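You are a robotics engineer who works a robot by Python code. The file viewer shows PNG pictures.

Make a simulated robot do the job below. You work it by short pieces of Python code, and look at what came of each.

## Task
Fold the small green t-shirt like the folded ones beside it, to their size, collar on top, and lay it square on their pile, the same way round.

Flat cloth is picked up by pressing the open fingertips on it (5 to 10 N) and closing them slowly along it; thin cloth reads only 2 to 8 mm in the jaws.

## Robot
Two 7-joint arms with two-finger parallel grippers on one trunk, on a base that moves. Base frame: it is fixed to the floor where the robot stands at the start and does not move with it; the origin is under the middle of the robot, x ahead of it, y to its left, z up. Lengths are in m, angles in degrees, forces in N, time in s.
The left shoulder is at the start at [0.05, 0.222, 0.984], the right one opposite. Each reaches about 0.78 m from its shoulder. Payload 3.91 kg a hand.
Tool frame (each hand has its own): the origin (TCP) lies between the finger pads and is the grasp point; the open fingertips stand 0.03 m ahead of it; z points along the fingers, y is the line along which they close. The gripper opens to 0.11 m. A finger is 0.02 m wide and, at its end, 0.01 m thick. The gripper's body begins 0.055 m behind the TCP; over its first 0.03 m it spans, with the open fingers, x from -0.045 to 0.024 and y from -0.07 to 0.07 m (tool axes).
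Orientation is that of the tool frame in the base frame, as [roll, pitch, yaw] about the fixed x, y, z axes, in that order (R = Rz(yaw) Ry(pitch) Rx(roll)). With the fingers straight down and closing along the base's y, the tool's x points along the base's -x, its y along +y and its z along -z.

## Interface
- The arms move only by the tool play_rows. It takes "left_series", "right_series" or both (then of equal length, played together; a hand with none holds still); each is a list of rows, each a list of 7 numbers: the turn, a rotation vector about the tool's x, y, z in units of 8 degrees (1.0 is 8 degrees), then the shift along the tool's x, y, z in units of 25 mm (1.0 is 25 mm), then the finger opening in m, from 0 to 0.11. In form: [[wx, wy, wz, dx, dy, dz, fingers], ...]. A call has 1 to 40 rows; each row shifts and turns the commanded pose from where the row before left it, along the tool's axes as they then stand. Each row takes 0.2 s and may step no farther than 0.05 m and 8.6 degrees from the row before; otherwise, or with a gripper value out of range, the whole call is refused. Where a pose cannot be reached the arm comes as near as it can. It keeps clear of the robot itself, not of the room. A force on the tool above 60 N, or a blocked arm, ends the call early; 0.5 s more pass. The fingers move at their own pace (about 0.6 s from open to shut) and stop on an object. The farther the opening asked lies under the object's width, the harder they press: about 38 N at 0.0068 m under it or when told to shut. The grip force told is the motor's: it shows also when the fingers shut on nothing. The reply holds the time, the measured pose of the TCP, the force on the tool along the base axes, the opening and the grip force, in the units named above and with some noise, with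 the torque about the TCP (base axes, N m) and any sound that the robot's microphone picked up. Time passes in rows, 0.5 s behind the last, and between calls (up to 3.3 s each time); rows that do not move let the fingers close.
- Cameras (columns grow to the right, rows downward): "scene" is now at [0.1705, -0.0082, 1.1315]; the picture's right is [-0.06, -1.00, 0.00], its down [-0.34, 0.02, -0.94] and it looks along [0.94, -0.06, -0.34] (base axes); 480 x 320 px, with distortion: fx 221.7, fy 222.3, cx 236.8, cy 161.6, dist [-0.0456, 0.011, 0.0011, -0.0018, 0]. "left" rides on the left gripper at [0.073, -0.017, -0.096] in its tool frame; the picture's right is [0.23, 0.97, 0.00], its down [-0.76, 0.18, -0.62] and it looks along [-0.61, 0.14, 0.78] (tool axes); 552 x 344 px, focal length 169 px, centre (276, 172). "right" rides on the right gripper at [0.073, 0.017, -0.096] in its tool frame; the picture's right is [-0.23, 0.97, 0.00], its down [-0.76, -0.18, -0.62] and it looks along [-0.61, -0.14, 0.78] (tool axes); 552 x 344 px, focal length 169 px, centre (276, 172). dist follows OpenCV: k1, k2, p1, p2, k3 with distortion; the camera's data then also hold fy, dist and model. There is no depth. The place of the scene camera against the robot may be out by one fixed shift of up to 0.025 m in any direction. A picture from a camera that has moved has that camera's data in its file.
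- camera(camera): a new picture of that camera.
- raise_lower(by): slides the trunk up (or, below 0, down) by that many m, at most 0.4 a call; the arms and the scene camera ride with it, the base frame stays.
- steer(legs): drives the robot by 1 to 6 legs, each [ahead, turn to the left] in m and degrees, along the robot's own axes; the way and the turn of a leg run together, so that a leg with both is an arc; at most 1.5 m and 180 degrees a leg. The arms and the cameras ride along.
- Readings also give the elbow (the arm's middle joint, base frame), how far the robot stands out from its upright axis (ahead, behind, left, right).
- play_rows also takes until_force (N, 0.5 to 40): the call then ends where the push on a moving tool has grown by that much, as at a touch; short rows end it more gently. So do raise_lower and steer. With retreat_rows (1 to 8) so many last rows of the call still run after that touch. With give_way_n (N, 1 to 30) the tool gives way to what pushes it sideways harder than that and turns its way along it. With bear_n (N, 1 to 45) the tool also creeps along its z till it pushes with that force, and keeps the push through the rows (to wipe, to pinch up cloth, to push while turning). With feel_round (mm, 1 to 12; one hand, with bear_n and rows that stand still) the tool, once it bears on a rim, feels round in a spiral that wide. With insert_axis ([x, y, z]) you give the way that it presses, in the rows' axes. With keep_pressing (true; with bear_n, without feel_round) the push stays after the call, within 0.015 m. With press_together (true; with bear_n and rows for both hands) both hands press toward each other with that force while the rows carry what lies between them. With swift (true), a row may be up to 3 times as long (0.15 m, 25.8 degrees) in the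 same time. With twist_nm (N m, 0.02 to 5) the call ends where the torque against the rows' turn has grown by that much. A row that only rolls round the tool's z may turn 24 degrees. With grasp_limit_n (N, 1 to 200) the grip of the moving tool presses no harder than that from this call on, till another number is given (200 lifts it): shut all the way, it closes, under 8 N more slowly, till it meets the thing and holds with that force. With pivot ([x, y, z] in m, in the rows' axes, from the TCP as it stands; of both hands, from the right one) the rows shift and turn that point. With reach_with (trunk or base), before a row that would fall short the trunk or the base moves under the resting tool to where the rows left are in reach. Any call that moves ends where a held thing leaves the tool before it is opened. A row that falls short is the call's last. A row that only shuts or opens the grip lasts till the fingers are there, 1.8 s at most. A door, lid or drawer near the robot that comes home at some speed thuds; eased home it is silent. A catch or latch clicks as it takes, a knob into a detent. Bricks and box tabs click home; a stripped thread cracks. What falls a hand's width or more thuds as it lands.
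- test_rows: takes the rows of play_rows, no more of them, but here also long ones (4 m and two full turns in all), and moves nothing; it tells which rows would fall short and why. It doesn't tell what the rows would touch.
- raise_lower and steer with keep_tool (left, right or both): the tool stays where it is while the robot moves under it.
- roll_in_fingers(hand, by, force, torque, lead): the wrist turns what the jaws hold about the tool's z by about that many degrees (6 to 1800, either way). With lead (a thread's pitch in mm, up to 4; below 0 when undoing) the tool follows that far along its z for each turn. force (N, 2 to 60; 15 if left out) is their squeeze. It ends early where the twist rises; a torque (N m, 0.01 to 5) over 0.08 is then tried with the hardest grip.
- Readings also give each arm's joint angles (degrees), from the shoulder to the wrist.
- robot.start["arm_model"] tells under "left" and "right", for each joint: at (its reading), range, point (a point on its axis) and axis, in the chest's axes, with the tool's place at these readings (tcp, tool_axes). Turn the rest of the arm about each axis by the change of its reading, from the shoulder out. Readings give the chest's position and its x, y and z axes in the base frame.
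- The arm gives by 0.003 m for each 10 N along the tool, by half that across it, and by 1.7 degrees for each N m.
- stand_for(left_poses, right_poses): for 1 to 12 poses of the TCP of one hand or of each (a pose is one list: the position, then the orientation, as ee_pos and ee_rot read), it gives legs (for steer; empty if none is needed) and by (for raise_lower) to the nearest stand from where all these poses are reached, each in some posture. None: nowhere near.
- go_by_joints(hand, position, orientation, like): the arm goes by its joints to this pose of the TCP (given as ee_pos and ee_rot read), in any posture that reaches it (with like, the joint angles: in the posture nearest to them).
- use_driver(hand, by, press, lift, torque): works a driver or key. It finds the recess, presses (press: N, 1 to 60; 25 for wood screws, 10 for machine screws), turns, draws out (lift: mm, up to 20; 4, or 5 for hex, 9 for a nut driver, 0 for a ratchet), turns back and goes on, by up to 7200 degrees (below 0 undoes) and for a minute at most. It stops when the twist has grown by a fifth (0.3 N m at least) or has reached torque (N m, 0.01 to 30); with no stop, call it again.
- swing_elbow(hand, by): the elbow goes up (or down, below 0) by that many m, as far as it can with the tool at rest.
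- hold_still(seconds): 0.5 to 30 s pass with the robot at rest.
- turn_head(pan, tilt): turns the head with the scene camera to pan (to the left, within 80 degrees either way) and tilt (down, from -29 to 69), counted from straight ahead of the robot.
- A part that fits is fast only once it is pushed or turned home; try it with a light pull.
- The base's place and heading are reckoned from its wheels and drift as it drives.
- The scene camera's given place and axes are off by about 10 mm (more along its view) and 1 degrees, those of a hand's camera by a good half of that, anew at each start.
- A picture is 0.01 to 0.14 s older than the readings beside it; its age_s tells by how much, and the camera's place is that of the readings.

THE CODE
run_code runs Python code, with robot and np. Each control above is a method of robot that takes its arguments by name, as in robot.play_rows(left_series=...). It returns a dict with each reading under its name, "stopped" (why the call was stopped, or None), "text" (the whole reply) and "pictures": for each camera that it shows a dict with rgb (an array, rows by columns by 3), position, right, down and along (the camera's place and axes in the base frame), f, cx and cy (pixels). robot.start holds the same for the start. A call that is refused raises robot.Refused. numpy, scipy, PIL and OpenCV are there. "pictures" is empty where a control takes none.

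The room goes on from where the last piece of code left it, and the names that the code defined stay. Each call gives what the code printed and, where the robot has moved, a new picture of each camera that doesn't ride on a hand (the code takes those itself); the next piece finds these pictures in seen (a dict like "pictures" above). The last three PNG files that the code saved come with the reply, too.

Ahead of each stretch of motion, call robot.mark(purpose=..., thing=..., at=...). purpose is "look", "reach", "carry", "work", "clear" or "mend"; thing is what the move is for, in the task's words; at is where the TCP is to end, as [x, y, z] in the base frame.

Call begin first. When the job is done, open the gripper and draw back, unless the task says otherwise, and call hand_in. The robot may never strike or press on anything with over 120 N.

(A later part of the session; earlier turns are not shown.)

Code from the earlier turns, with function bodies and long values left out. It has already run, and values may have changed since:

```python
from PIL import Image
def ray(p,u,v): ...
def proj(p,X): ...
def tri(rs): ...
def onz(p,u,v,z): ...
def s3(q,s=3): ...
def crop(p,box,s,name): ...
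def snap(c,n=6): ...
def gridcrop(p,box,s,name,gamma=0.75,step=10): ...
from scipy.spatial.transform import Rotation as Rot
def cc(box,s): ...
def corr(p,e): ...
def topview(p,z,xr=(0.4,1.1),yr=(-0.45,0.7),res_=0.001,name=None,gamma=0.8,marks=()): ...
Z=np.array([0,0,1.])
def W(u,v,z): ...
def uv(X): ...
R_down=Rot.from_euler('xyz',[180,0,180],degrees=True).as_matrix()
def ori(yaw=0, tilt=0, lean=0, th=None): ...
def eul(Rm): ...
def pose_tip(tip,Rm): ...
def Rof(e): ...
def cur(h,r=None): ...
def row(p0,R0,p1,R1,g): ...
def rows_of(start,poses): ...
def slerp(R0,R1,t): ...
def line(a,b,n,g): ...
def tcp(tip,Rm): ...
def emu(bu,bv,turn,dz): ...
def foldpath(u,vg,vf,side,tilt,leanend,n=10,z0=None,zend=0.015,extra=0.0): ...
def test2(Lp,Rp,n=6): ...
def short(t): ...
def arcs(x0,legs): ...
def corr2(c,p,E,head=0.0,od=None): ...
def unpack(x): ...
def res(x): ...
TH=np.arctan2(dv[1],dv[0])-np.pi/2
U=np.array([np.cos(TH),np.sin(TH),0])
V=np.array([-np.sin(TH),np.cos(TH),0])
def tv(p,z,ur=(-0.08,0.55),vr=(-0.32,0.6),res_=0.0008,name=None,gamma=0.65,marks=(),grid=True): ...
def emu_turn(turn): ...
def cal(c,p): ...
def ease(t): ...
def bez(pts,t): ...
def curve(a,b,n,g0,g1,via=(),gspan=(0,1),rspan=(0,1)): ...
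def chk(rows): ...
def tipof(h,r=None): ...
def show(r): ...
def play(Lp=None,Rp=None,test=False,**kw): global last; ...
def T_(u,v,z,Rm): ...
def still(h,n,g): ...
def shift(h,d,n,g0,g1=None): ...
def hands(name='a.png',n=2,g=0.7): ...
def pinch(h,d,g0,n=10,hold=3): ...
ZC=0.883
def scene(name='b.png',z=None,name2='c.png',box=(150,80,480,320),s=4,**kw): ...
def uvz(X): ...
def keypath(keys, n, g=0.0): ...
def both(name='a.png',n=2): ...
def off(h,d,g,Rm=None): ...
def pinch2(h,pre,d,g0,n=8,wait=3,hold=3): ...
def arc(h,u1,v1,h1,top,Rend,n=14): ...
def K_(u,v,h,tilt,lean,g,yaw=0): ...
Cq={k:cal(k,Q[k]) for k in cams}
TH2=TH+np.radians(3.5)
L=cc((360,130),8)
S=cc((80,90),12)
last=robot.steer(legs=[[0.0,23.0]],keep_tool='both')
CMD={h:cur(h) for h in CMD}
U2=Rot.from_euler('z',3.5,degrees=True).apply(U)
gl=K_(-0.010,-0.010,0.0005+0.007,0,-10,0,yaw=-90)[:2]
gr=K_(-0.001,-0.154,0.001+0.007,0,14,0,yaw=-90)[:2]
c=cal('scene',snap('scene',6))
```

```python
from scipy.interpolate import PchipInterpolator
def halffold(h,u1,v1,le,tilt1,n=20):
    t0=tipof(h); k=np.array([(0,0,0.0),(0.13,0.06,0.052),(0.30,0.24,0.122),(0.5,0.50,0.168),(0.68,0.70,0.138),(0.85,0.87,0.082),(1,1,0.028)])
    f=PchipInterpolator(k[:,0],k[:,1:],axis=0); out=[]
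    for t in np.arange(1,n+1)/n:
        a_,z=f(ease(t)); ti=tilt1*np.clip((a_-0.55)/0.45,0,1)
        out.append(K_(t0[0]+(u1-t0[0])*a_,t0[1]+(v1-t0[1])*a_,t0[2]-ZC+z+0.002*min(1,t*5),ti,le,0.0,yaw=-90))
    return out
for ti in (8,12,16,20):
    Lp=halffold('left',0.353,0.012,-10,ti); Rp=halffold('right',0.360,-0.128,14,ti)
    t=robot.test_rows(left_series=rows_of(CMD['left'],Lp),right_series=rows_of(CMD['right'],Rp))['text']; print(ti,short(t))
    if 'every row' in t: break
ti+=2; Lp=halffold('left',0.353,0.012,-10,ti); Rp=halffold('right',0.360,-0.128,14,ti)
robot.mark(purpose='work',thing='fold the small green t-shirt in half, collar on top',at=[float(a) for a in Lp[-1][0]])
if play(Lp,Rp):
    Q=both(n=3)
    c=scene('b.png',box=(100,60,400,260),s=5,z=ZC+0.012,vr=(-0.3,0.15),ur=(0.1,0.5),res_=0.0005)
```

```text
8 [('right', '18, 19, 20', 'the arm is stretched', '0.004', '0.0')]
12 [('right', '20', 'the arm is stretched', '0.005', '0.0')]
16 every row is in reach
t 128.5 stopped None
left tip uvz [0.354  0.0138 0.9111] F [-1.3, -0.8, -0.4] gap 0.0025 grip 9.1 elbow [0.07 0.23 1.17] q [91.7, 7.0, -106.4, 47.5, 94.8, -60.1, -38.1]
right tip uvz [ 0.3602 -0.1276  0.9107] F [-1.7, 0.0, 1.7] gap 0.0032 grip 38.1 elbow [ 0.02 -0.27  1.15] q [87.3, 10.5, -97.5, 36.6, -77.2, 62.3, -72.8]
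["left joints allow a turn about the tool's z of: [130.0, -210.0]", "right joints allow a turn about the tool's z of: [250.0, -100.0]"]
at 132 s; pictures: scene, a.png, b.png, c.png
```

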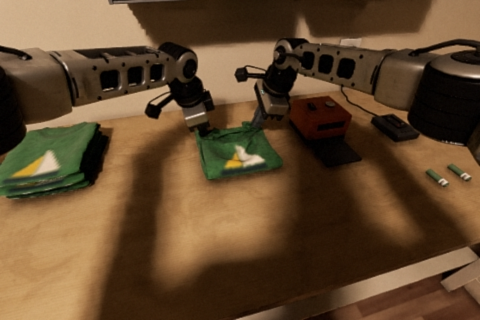

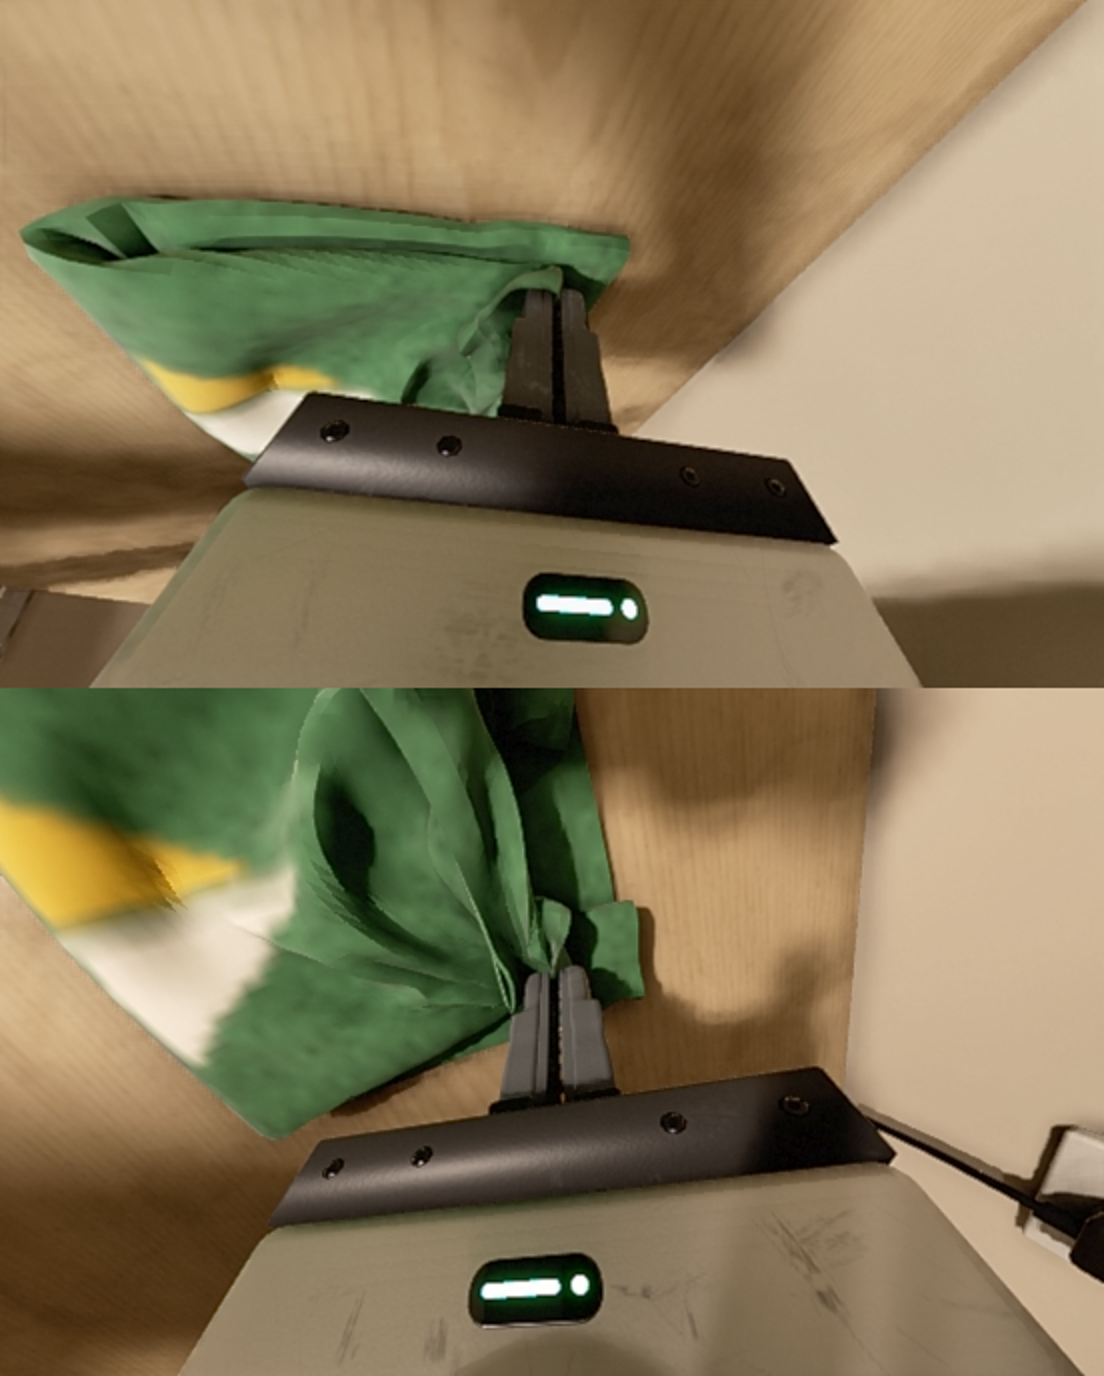

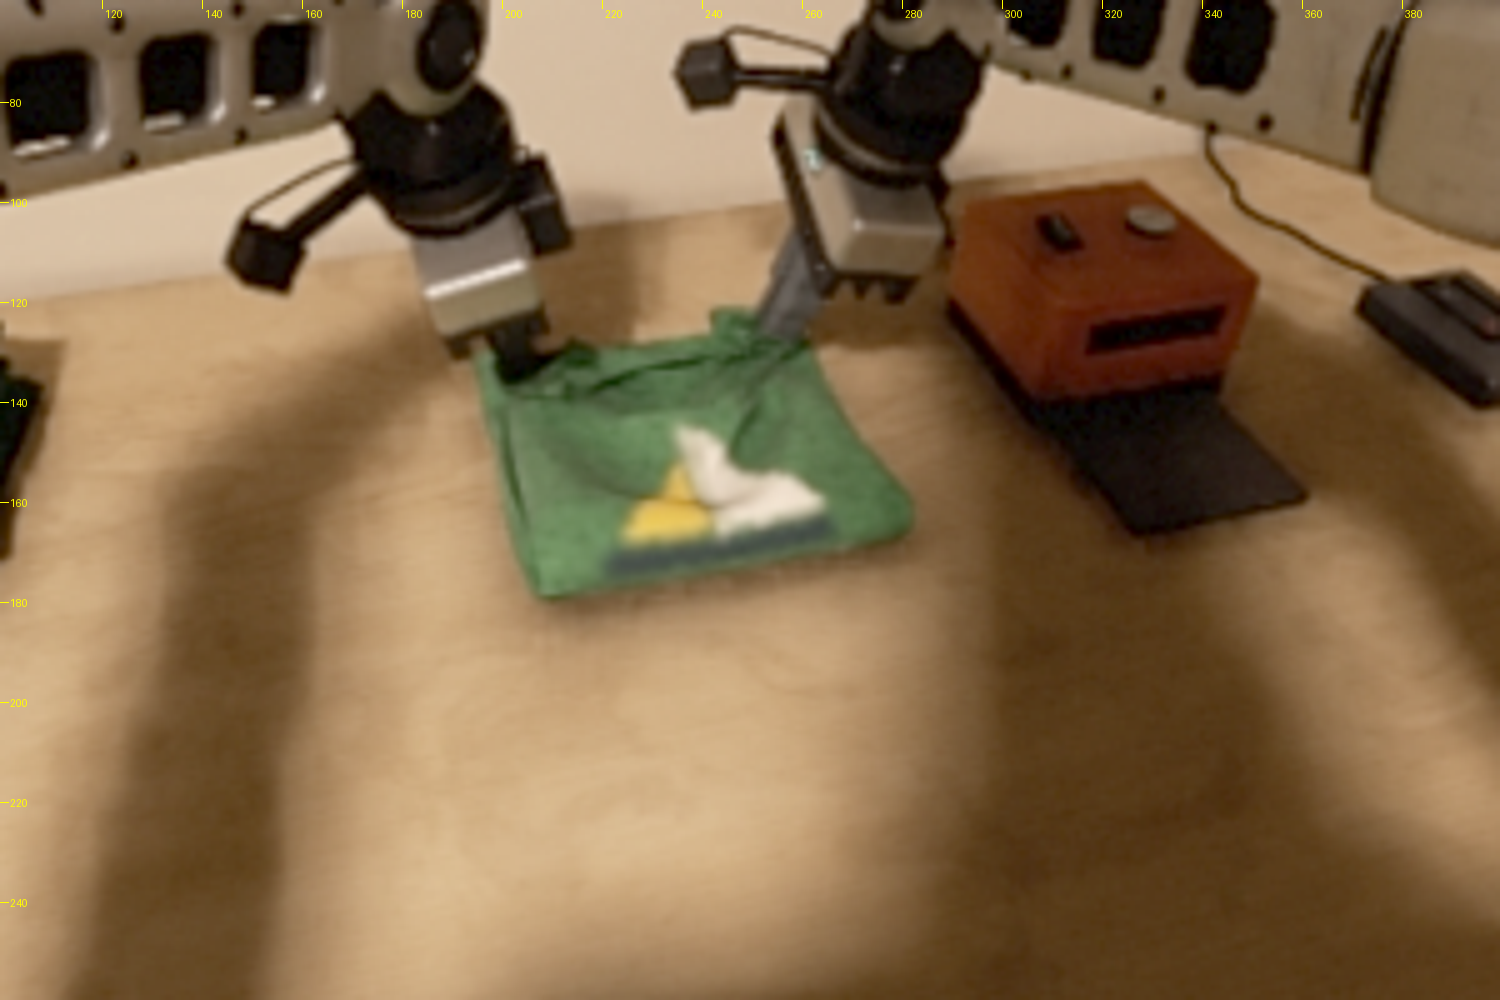

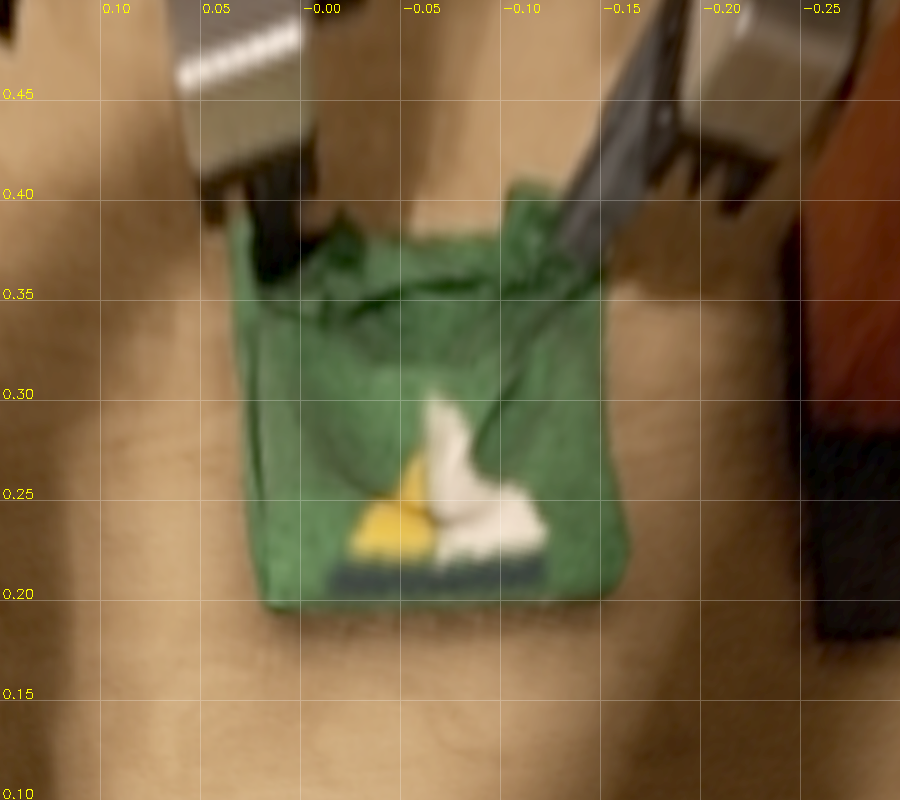

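```python
CMD={h:cur(h) for h in CMD}
def rel(u0,v0,sg,le):
    k=[(0.003,0.004,0.027,18,0.0),(0.005,0.008,0.026,19,0.0),(0.008,0.008,0.026,20,0.012),(0.014,0.008,0.027,21,0.024),(0.024,0.007,0.027,24,0.024),(0.038,0.006,0.026,28,0.024),(0.052,0.005,0.026,32,0.024),(0.062,0.005,0.032,35,0.024),(0.06,0.006,0.055,36,0.024)]
    return [K_(u0+du,v0+sg*dv,h,ti,le,g,yaw=-90) for du,dv,h,ti,g in k]
Lp=rel(0.354,0.0138,1,-10); Rp=rel(0.360,-0.1276,-1,14)
gl=K_(0.27,0.03,0.11,15,-10,0,yaw=-90)[:2]; gr=K_(0.27,-0.14,0.11,15,14,0,yaw=-90)[:2]
Lp+=curve(Lp[-1],gl,7,0.024,0.036,via=[tcp(W(0.37,0.025,ZC+0.11),gl[1])]); Rp+=curve(Rp[-1],gr,7,0.024,0.036,via=[tcp(W(0.37,-0.135,ZC+0.11),gr[1])])
robot.mark(purpose='clear',thing='collar end of the small green t-shirt',at=[float(a) for a in gl[0]])
if play(Lp,Rp):
    Q=both(n=4)
    c=scene('b.png',box=(150,90,330,210),s=8,name2=None)
    Image.fromarray(np.hstack([tv(q,ZC+0.012,ur=(0.15,0.47),vr=(-0.2,0.08),res_=0.0005,gamma=0.6) for q in (c,cal('left',Q['left']),cal('right',Q['right']))])).save('c.png')
```

```text
t 136.1 stopped None
left tip uvz [0.2694 0.0295 0.994 ] F [-0.3, -0.7, -1.0] gap 0.0367 grip 0.0 elbow [0.05 0.3  1.23] q [105.3, 20.7, -105.9, 78.9, 96.4, -68.1, -22.6]
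right tip uvz [ 0.2704 -0.1407  0.9933] F [1.1, 1.3, 0.9] gap 0.0346 grip 0.0 elbow [-0.02 -0.36  1.21] q [101.3, 30.7, -101.6, 76.2, -76.9, 66.0, -52.4]
["left joints allow a turn about the tool's z of: [150.0, -210.0]", "right joints allow a turn about the tool's z of: [240.0, -120.0]"]
at 136 s; pictures: scene, a.png, b.png, c.png
```

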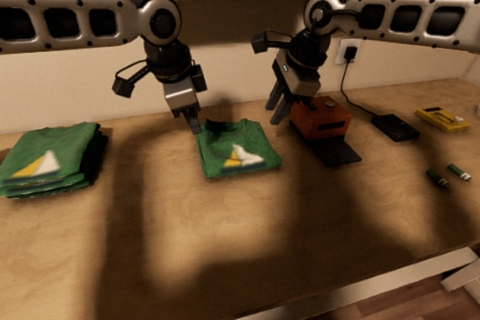

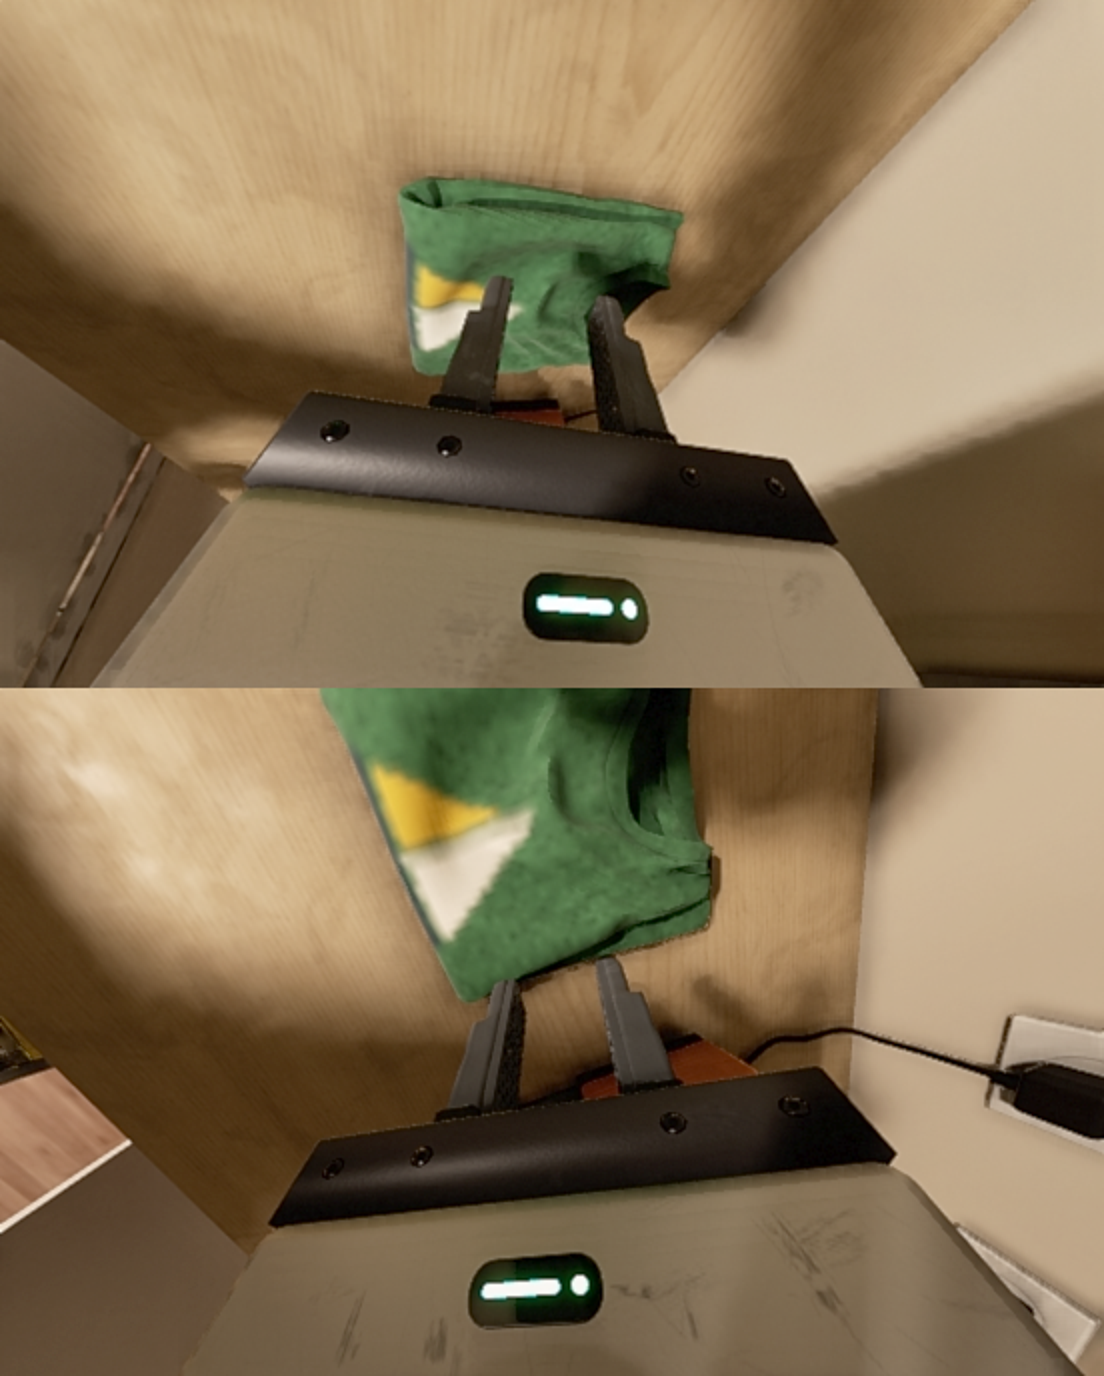

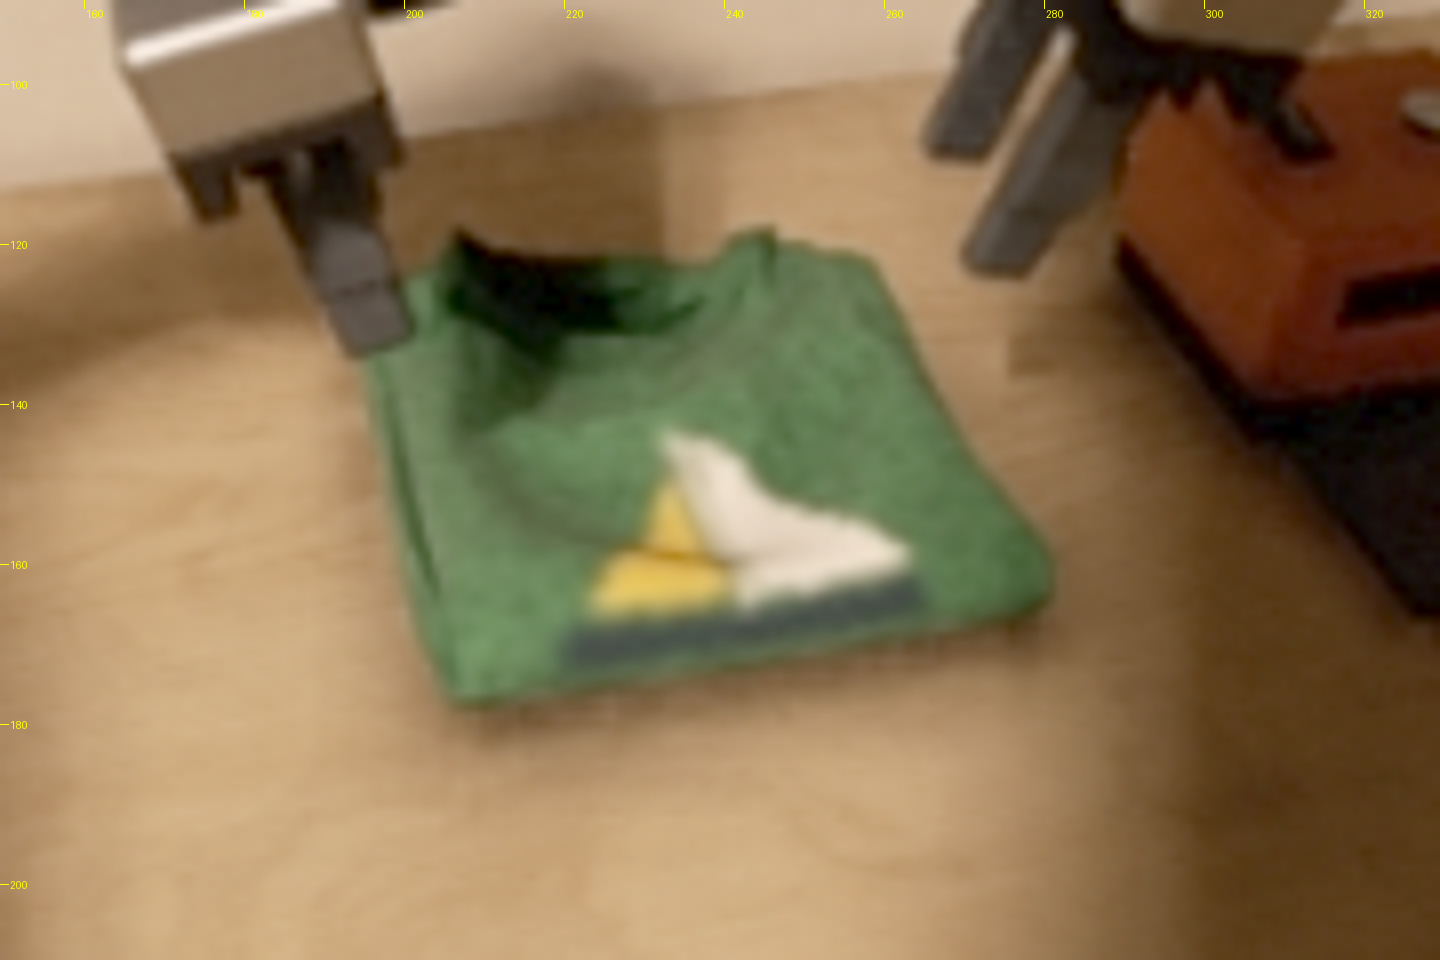

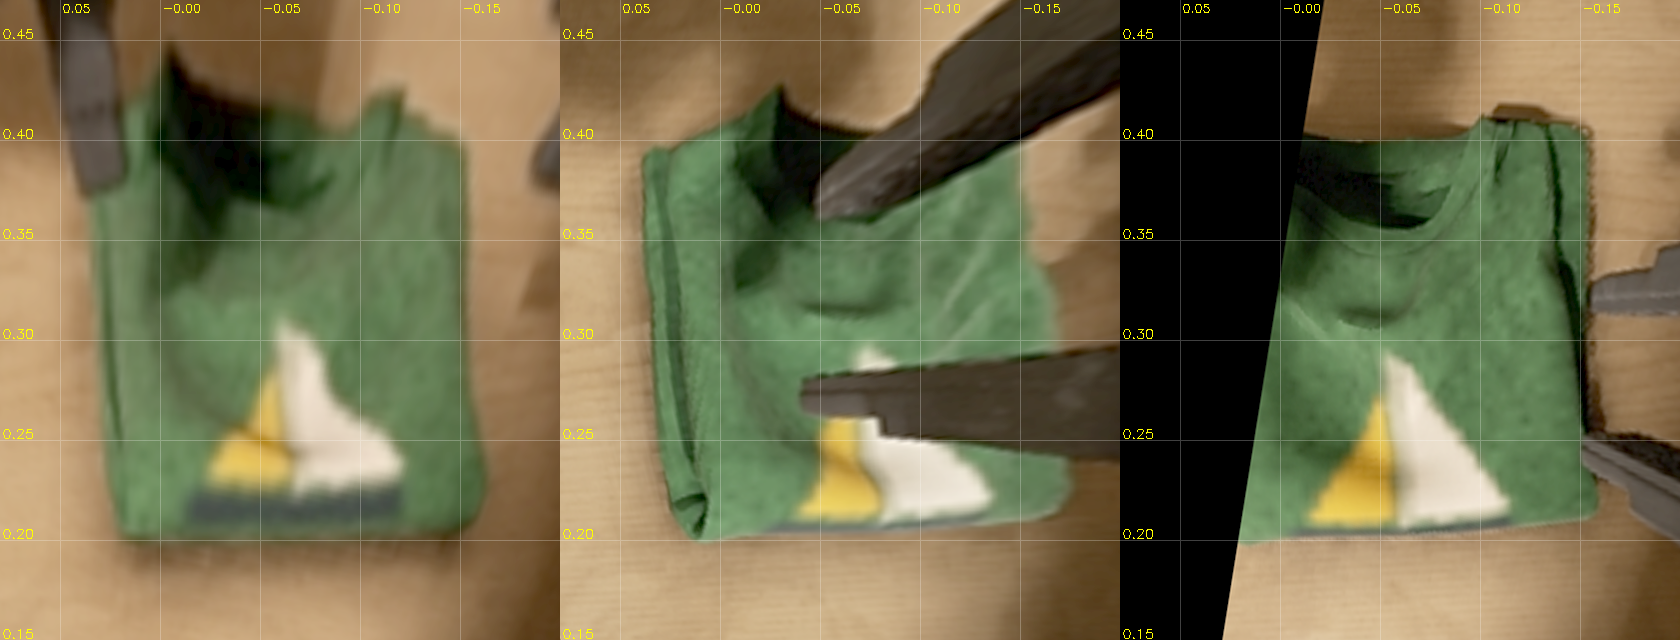

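```python
def emu2(bu,bv,turn):
    b=np.array([*last['robot x, y, heading'][:2],0]); nb=W(bu,bv,0); d=np.radians(turn)+TH-np.radians(last['robot x, y, heading'][2])
    Rz=Rot.from_euler('z',-d).as_matrix()
    return lambda ps:[(b+Rz@(p-nb),Rz@Rm,g) for p,Rm,g in ps]
print('base',uv(last['robot x, y, heading']),last['robot x, y, heading'][2]-np.degrees(TH))
def KK(u,v,h,tilt,splay,g):
    # closing along u; splay: turn about the closing axis, + = fingers toward +v
    Rm=(Rot.from_euler('z',TH2)*Rot.from_euler('y',-tilt,degrees=True)*Rot.from_euler('x',splay,degrees=True)*Rot.from_euler('z',-90,degrees=True)).as_matrix()@R_down
    return (tcp(W(u,v,ZC+h),Rm),Rm,g)
def t2(lp,rp,T):
    Lp=line(CMD['left'],T(lp)[0][:2],6,0.03)+T(lp); Rp=line(CMD['right'],T(rp)[0][:2],6,0.03)+T(rp)
    return short(robot.test_rows(left_series=rows_of(CMD['left'],Lp),right_series=rows_of(CMD['right'],Rp))['text'])
def laypath(v,sp,ti=62): return [KK(0.33,v-0.1,0.29,ti,sp,0),KK(0.44,v+0.01,0.27,ti,sp,0),KK(0.42,v+0.01,0.22,ti,sp,0),KK(0.34,v+0.005,0.14,ti,sp,0),KK(0.262,v,0.075,ti,sp,0),KK(0.2,v,0.10,ti,sp,0)]
def grasp(v,sp): return [KK(0.215,v,0.06,5,sp,0),KK(0.215,v,0.0,5,sp,0),KK(0.30,v,0.12,20,sp,0),KK(0.36,v,0.27,45,sp,0)]
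for bu,bv,turns in ((-0.302,0.02,(15,22,30)),(-0.315,0.12,(10,15,20)),(-0.318,0.17,(6,12,18))):
    for turn in turns: print('lay',bv,turn,t2(laypath(0.432,-10),laypath(0.308,16),emu2(bu,bv,turn)))
for bu,bv,turns in ((-0.315,0.12,(-8,-15)),(-0.318,0.17,(-10,-15,-20))):
    for turn in turns: print('grasp',bv,turn,t2(grasp(-0.008,-10),grasp(-0.132,16),emu2(bu,bv,turn)))
cl,cr=cal('left',Q['left']),cal('right',Q['right'])
S=cc((150,90),8)
for nm,a_,b_,c_ in (('ywbase',(417,308),(404,851),(732,600)),('wcorner',(428,351),(445,943),(912,552)),('apex',(524,307),(537,810),(662,430)),('Rcol',None,(710,846),(765,228)),('Lcol',(669,286),None,(458,228))):
    rs=[ray(c,*S(*c_))]
    if a_: rs.append(ray(cl,*s3(a_,2)))
    if b_: rs.append(ray(cr,*s3((b_[0],b_[1]-688),2)))
    X,e=tri(rs); print(nm,uvz(X),e)
```

```text
base [-0.30172125  0.02048858] -4.834648761741196
lay 0.02 15 [('left', '8, 9', 'the arm is stretched', '0.022', '0.0'), ('right', '8, 9, 10', 'joint 2 at its end (1 is at the shoulder)', '0.044', '0.0')]
lay 0.02 22 [('left', '8, 9', 'the arm is stretched', '0.053', '0.0'), ('right', '8, 9', 'the arm is stretched', '0.016', '0.0')]
lay 0.02 30 [('left', '8, 9, 10', 'the arm is stretched', '0.089', '0.0')]
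lay 0.12 10 [('right', '8', 'joint 2 at its end (1 is at the shoulder)', '0.009', '0.0')]
lay 0.12 15 [('left', '8', 'the arm is stretched', '0.004', '0.0')]
lay 0.12 20 [('left', '8, 9', 'the arm is stretched', '0.028', '0.0')]
lay 0.17 6 every row is in reach
lay 0.17 12 every row is in reach
lay 0.17 18 [('left', '8', 'the arm is stretched', '0.012', '0.0')]
grasp 0.12 -8 every row is in reach
grasp 0.12 -15 every row is in reach
grasp 0.17 -10 every row is in reach
grasp 0.17 -15 every row is in reach
grasp 0.17 -20 [('right', '9, 10', 'the arm is stretched', '0.029', '3.0')]
ywbase [ 0.212 -0.062  0.912] [0.002, 0.0021, 0.0015]
wcorner [ 0.22  -0.115  0.912] [0.0012, 0.0029, 0.0025]
apex [ 0.293 -0.056  0.91 ] [0.0004, 0.0006, 0.0006]
Rcol [ 0.392 -0.105  0.919] [0.0064, 0.0064]
Lcol [ 0.391 -0.003  0.93 ] [0.0003, 0.0003]
at 136 s; pictures: scene
```

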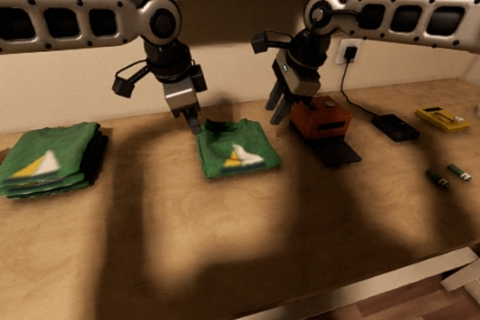

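```python
for bu,bv in ((-0.312,0.17),(-0.312,0.19),(-0.312,0.21)):
    for turn in (-6,-3,0,3):
        T=emu2(bu,bv,turn)
        print(bv,turn,'grasp',t2(grasp(-0.008,-12),grasp(-0.132,12),T),'| lay',t2(laypath(0.432,-8,66),laypath(0.308,20,66),T))
```

```text
0.17 -6 grasp every row is in reach | lay [('right', '8, 9', 'joint 2 at its end (1 is at the shoulder)', '0.035', '0.0')]
0.17 -3 grasp [('left', '9, 10', 'joint 2 at its end (1 is at the shoulder)', '0.036', '4.0')] | lay [('right', '8, 9', 'joint 2 at its end (1 is at the shoulder)', '0.021', '0.0')]
0.17 0 grasp [('left', '8, 9, 10', 'joint 2 at its end (1 is at the shoulder)', '0.016', '0.0')] | lay [('right', '8', 'joint 2 at its end (1 is at the shoulder)', '0.008', '0.0')]
0.17 3 grasp [('left', '6, 7, 8, 9, 10', 'joint 2 at its end (1 is at the shoulder)', '0.022', '1.0')] | lay every row is in reach
0.19 -6 grasp [('left', '9, 10', 'joint 2 at its end (1 is at the shoulder)', '0.036', '4.0')] | lay [('right', '8, 9', 'joint 2 at its end (1 is at the shoulder)', '0.024', '0.0')]
0.19 -3 grasp [('left', '8, 9, 10', 'joint 2 at its end (1 is at the shoulder)', '0.01', '0.0')] | lay [('right', '8', 'joint 2 at its end (1 is at the shoulder)', '0.011', '0.0')]
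0.19 0 grasp [('left', '6, 7, 8, 9, 10', 'joint 2 at its end (1 is at the shoulder)', '0.021', '1.0')] | lay every row is in reach
0.19 3 grasp [('left', '6, 7, 8, 9, 10', 'joint 2 at its end (1 is at the shoulder)', '0.042', '2.0')] | lay every row is in reach
0.21 -6 grasp [('left', '8, 9, 10', 'joint 2 at its end (1 is at the shoulder)', '0.01', '0.0')] | lay [('right', '8, 11', 'joint 2 at its end (1 is at the shoulder)', '0.014', '0.0')]
0.21 -3 grasp [('left', '6, 7, 8, 9, 10', 'joint 2 at its end (1 is at the shoulder)', '0.021', '1.0')] | lay [('right', '11', 'joint 5 at its end (1 is at the shoulder)', '0.014', '0.0')]
0.21 0 grasp [('left', '6, 7, 8, 9, 10', 'joint 2 at its end (1 is at the shoulder)', '0.042', '2.0')] | lay [('right', '11', 'joint 5 at its end (1 is at the shoulder)', '0.017', '0.0')]
0.21 3 grasp [('left', '5, 6, 7, 8, 9, 10', 'joint 2 at its end (1 is at the shoulder)', '0.012', '1.0')] | lay every row is in reach
at 136 s; pictures: scene
```

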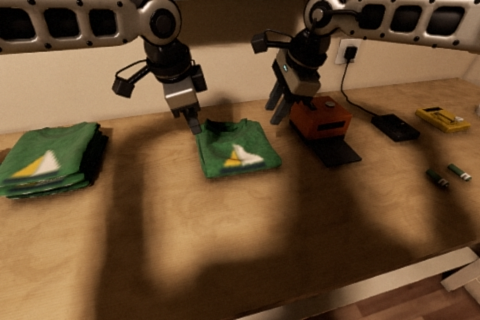

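```python
c=scene('b.png',z=ZC+0.02,name2='c.png',box=(0,40,480,320),s=3,vr=(-0.32,0.6),res_=0.0008)
Q=both('a.png')
```

```text
at 136 s; pictures: b.png, c.png, a.png
```

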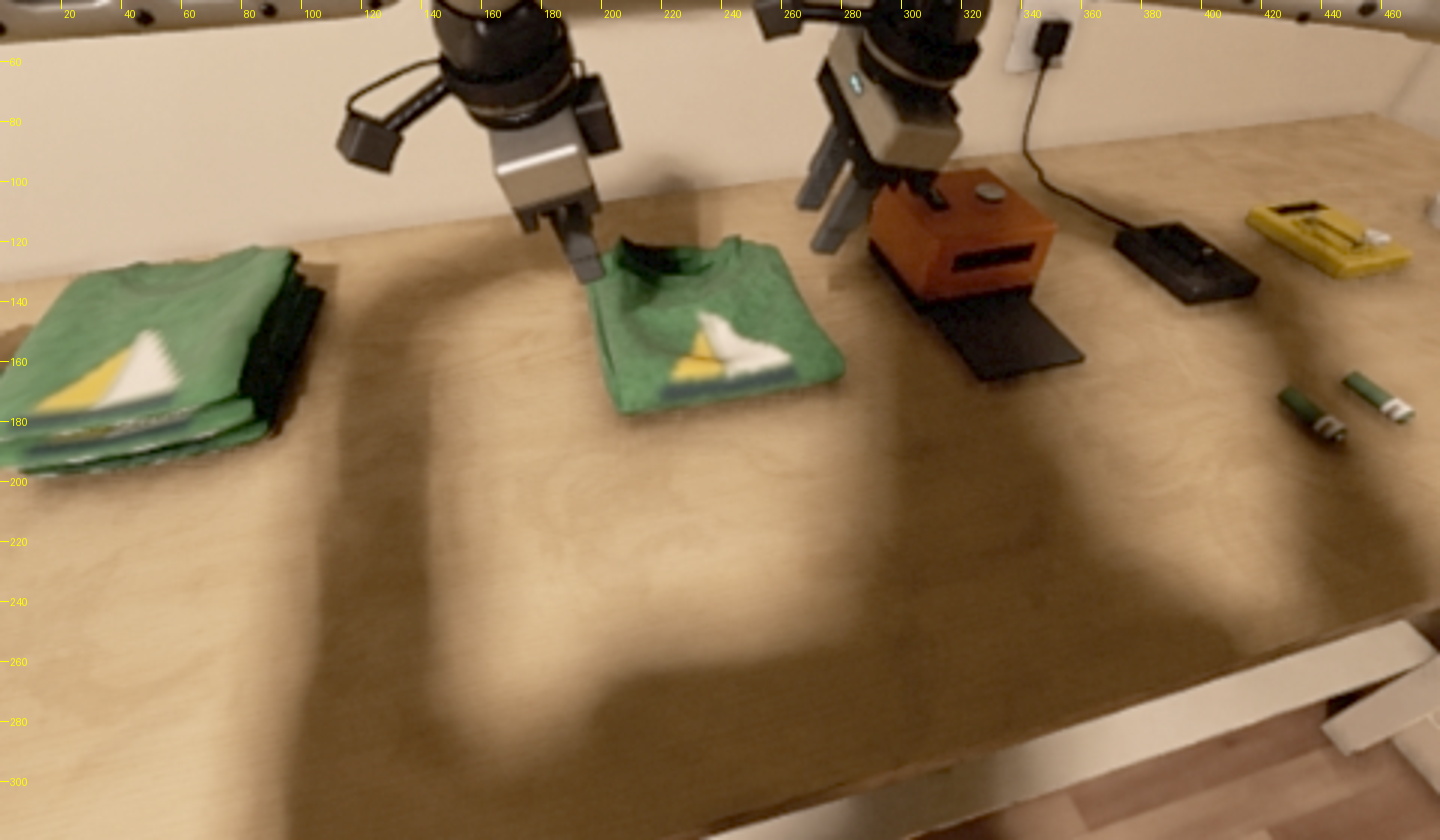

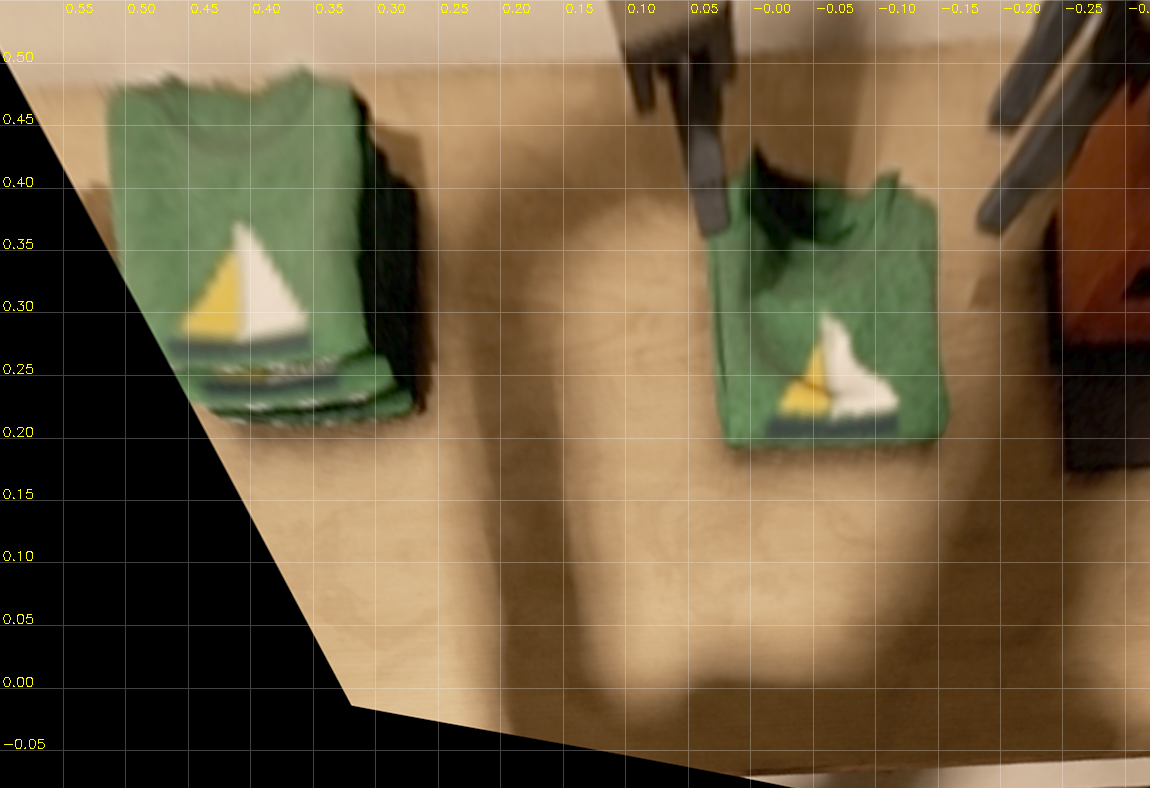

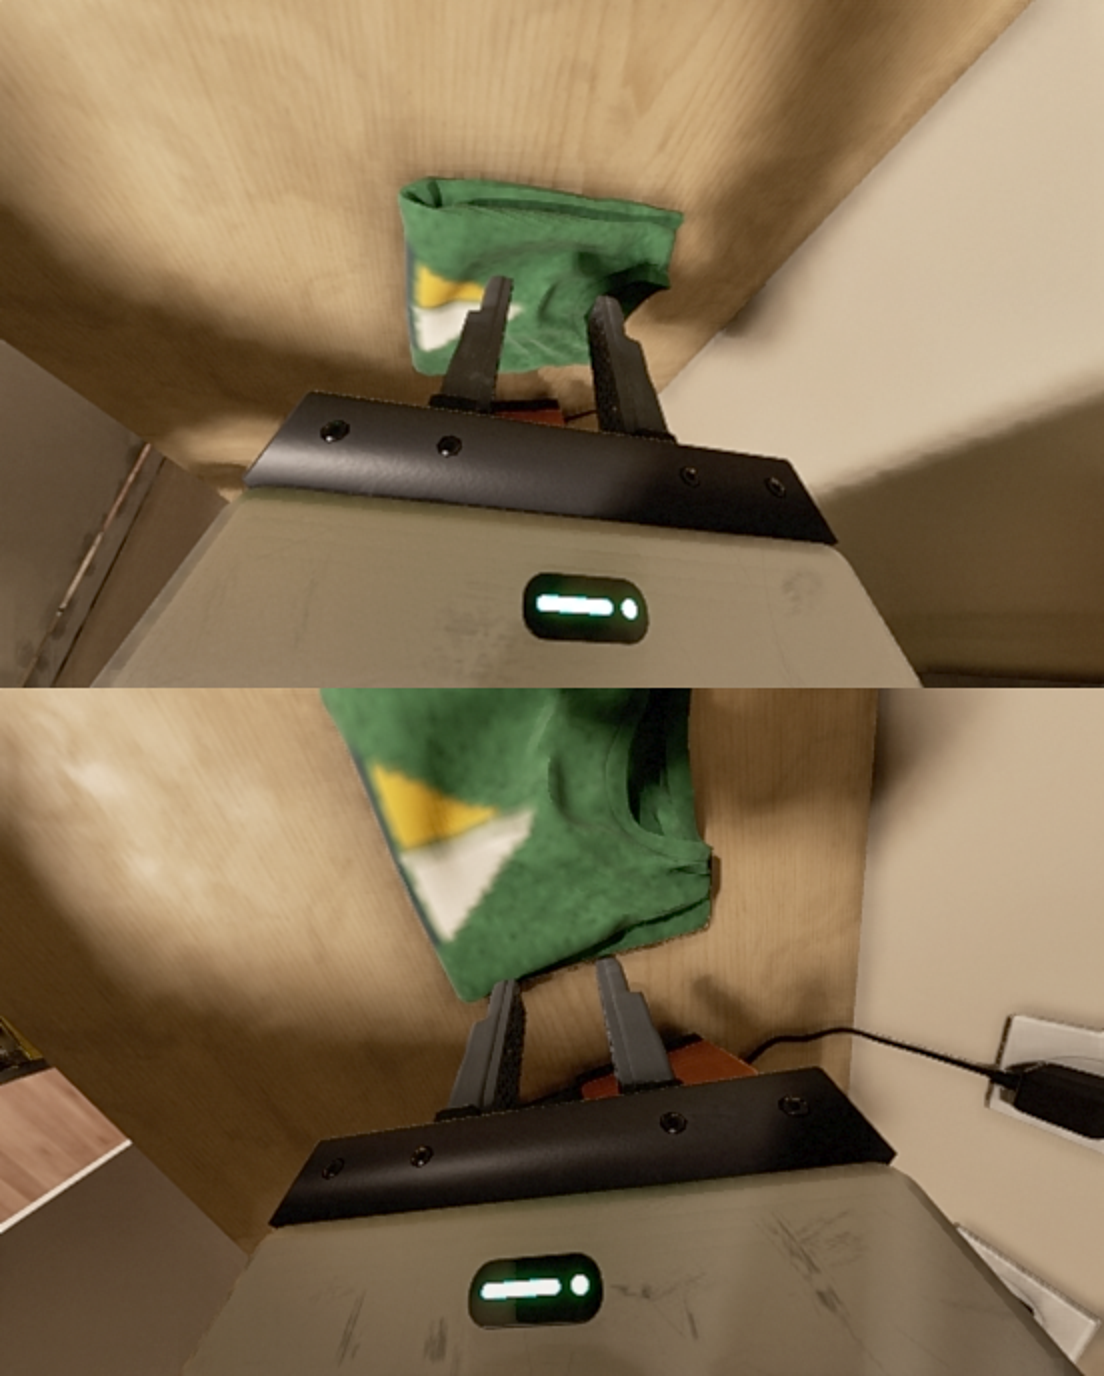

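```python
ims=[]
for k,p in robot.start['pictures'].items():
    print(k,p['rgb'].shape,np.round(p['position'],2),np.round(p['along'],2))
p=robot.start['pictures']['scene']
Image.fromarray((255*(p['rgb']/255.)**.7).astype(np.uint8)).resize((1440,960),Image.BICUBIC).save('b.png')
a_=np.vstack([robot.start['pictures'][c]['rgb'] for c in('left','right')]); Image.fromarray((255*(a_/255.)**.7).astype(np.uint8)).resize((1104,1376),Image.BICUBIC).save('a.png')
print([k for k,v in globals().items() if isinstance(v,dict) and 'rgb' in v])
```

```text
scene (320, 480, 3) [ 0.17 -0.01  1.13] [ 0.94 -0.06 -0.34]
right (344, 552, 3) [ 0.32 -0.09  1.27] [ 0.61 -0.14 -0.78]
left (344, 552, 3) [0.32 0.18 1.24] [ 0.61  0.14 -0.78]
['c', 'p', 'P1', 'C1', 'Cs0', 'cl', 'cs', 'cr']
at 136 s; pictures: b.png, a.png
```

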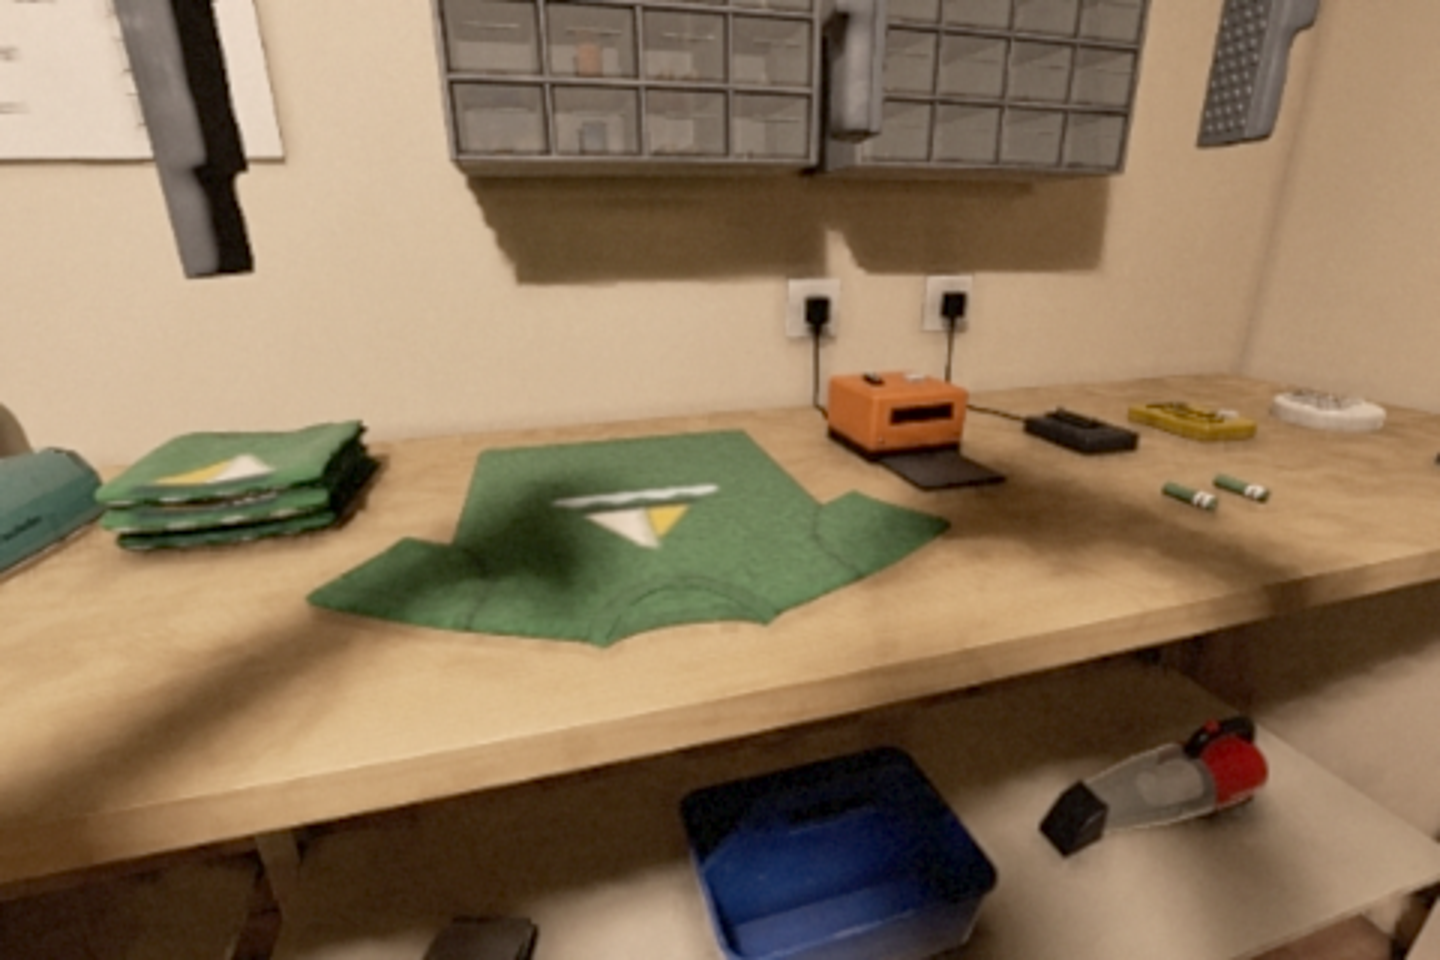

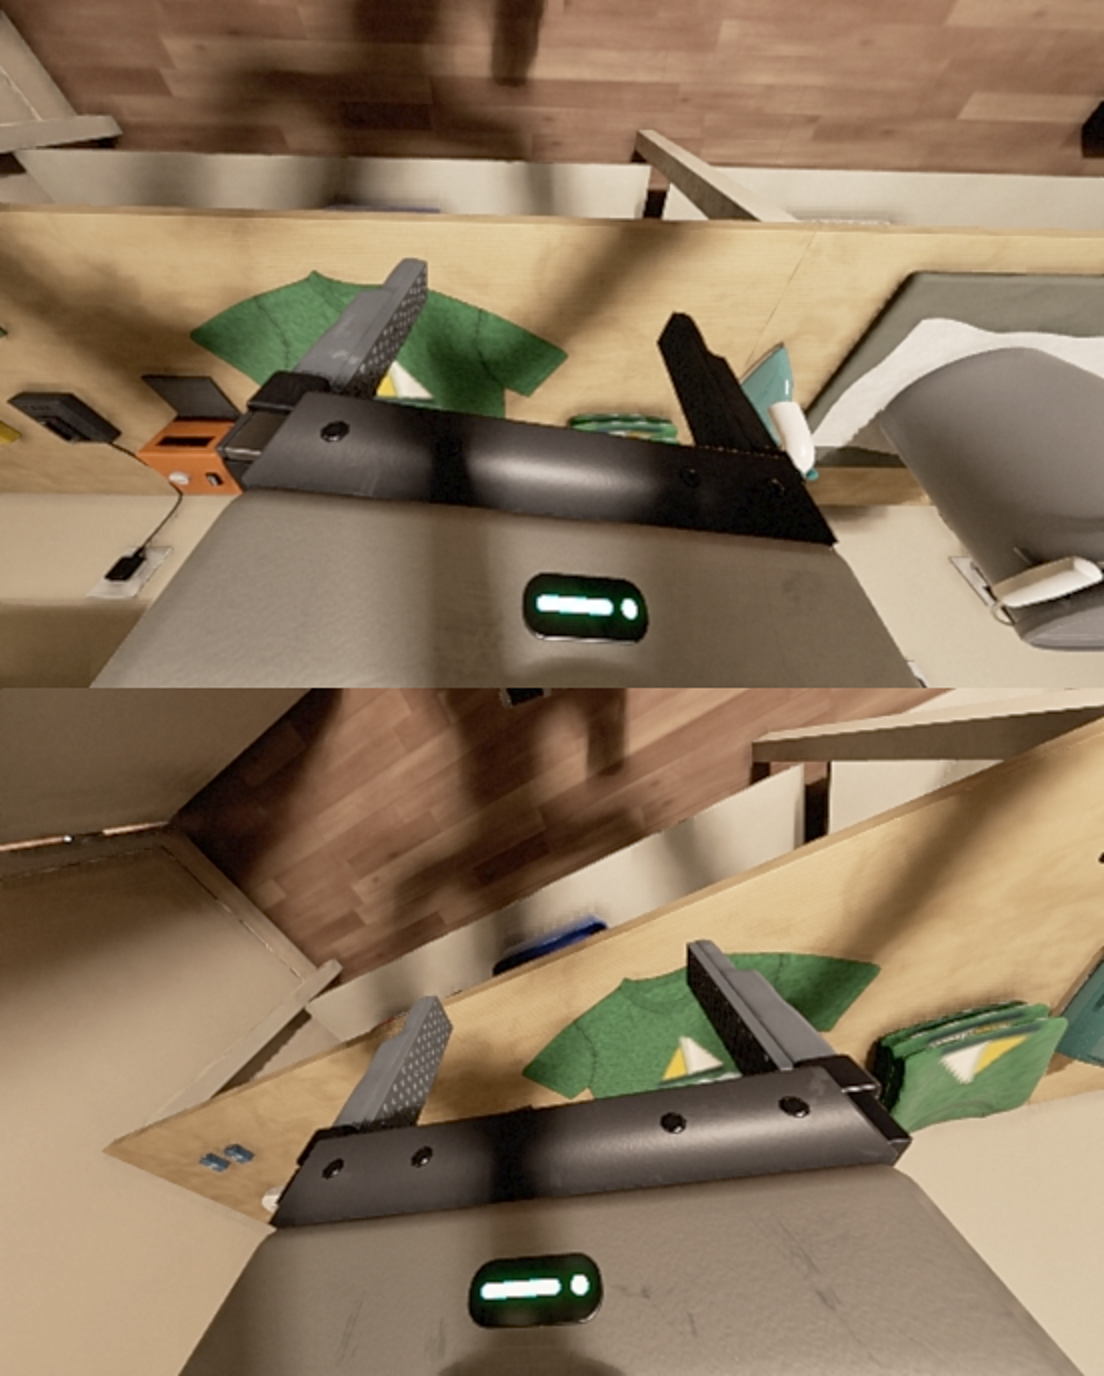

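```python
p=robot.start['pictures']['scene']
print('wall corner',uvz(onz(p,1240/3,375/3,0.881)))
robot.mark(purpose='reach',thing='folded green t-shirt',at=[float(x) for x in W(0.215,-0.008,ZC+0.03)])
last=robot.steer(legs=[[0,-78],[-0.15,0],[0,73]])
CMD={h:cur(h) for h in CMD}
show(last); b=last['robot x, y, heading']; print(b,uv(np.array([b[0],b[1],0])),b[2]-TH)
```

```text
wall corner [ 0.736 -1.329  0.881]
t 144.1 stopped None
left tip uvz [0.2448 0.1409 0.9931] F [-1.2, -0.6, -1.0] gap 0.0367 grip 0.0 elbow [0.04 0.43 1.23] q [105.1, 20.8, -105.7, 79.1, 95.9, -67.9, -22.4]
right tip uvz [ 0.2342 -0.0288  0.9929] F [1.1, -0.4, 2.2] gap 0.0346 grip 0.2 elbow [-0.07 -0.23  1.21] q [101.0, 30.5, -101.3, 75.3, -76.3, 66.6, -53.5]
[0.1954, 0.1171, -0.5] [-0.32539292  0.1690103 ] -0.643721733637658
at 144 s; pictures: scene
```

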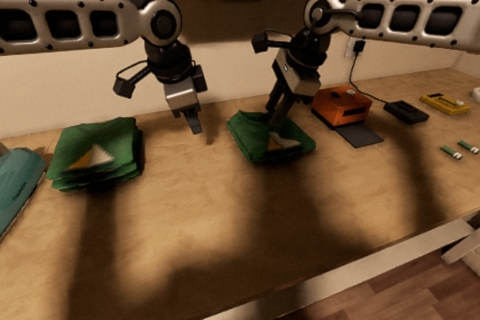

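```python
c_old=c
c=scene('b.png',z=ZC+0.01,name2='c.png',box=(20,80,380,220),s=4,vr=(-0.32,0.6),res_=0.0008)
Q=both('a.png',4)
Qc={h:cal(h,Q[h]) for h in Q}
c_mid=c; Qc_mid=Qc
```

```text
at 144 s; pictures: b.png, c.png, a.png
```

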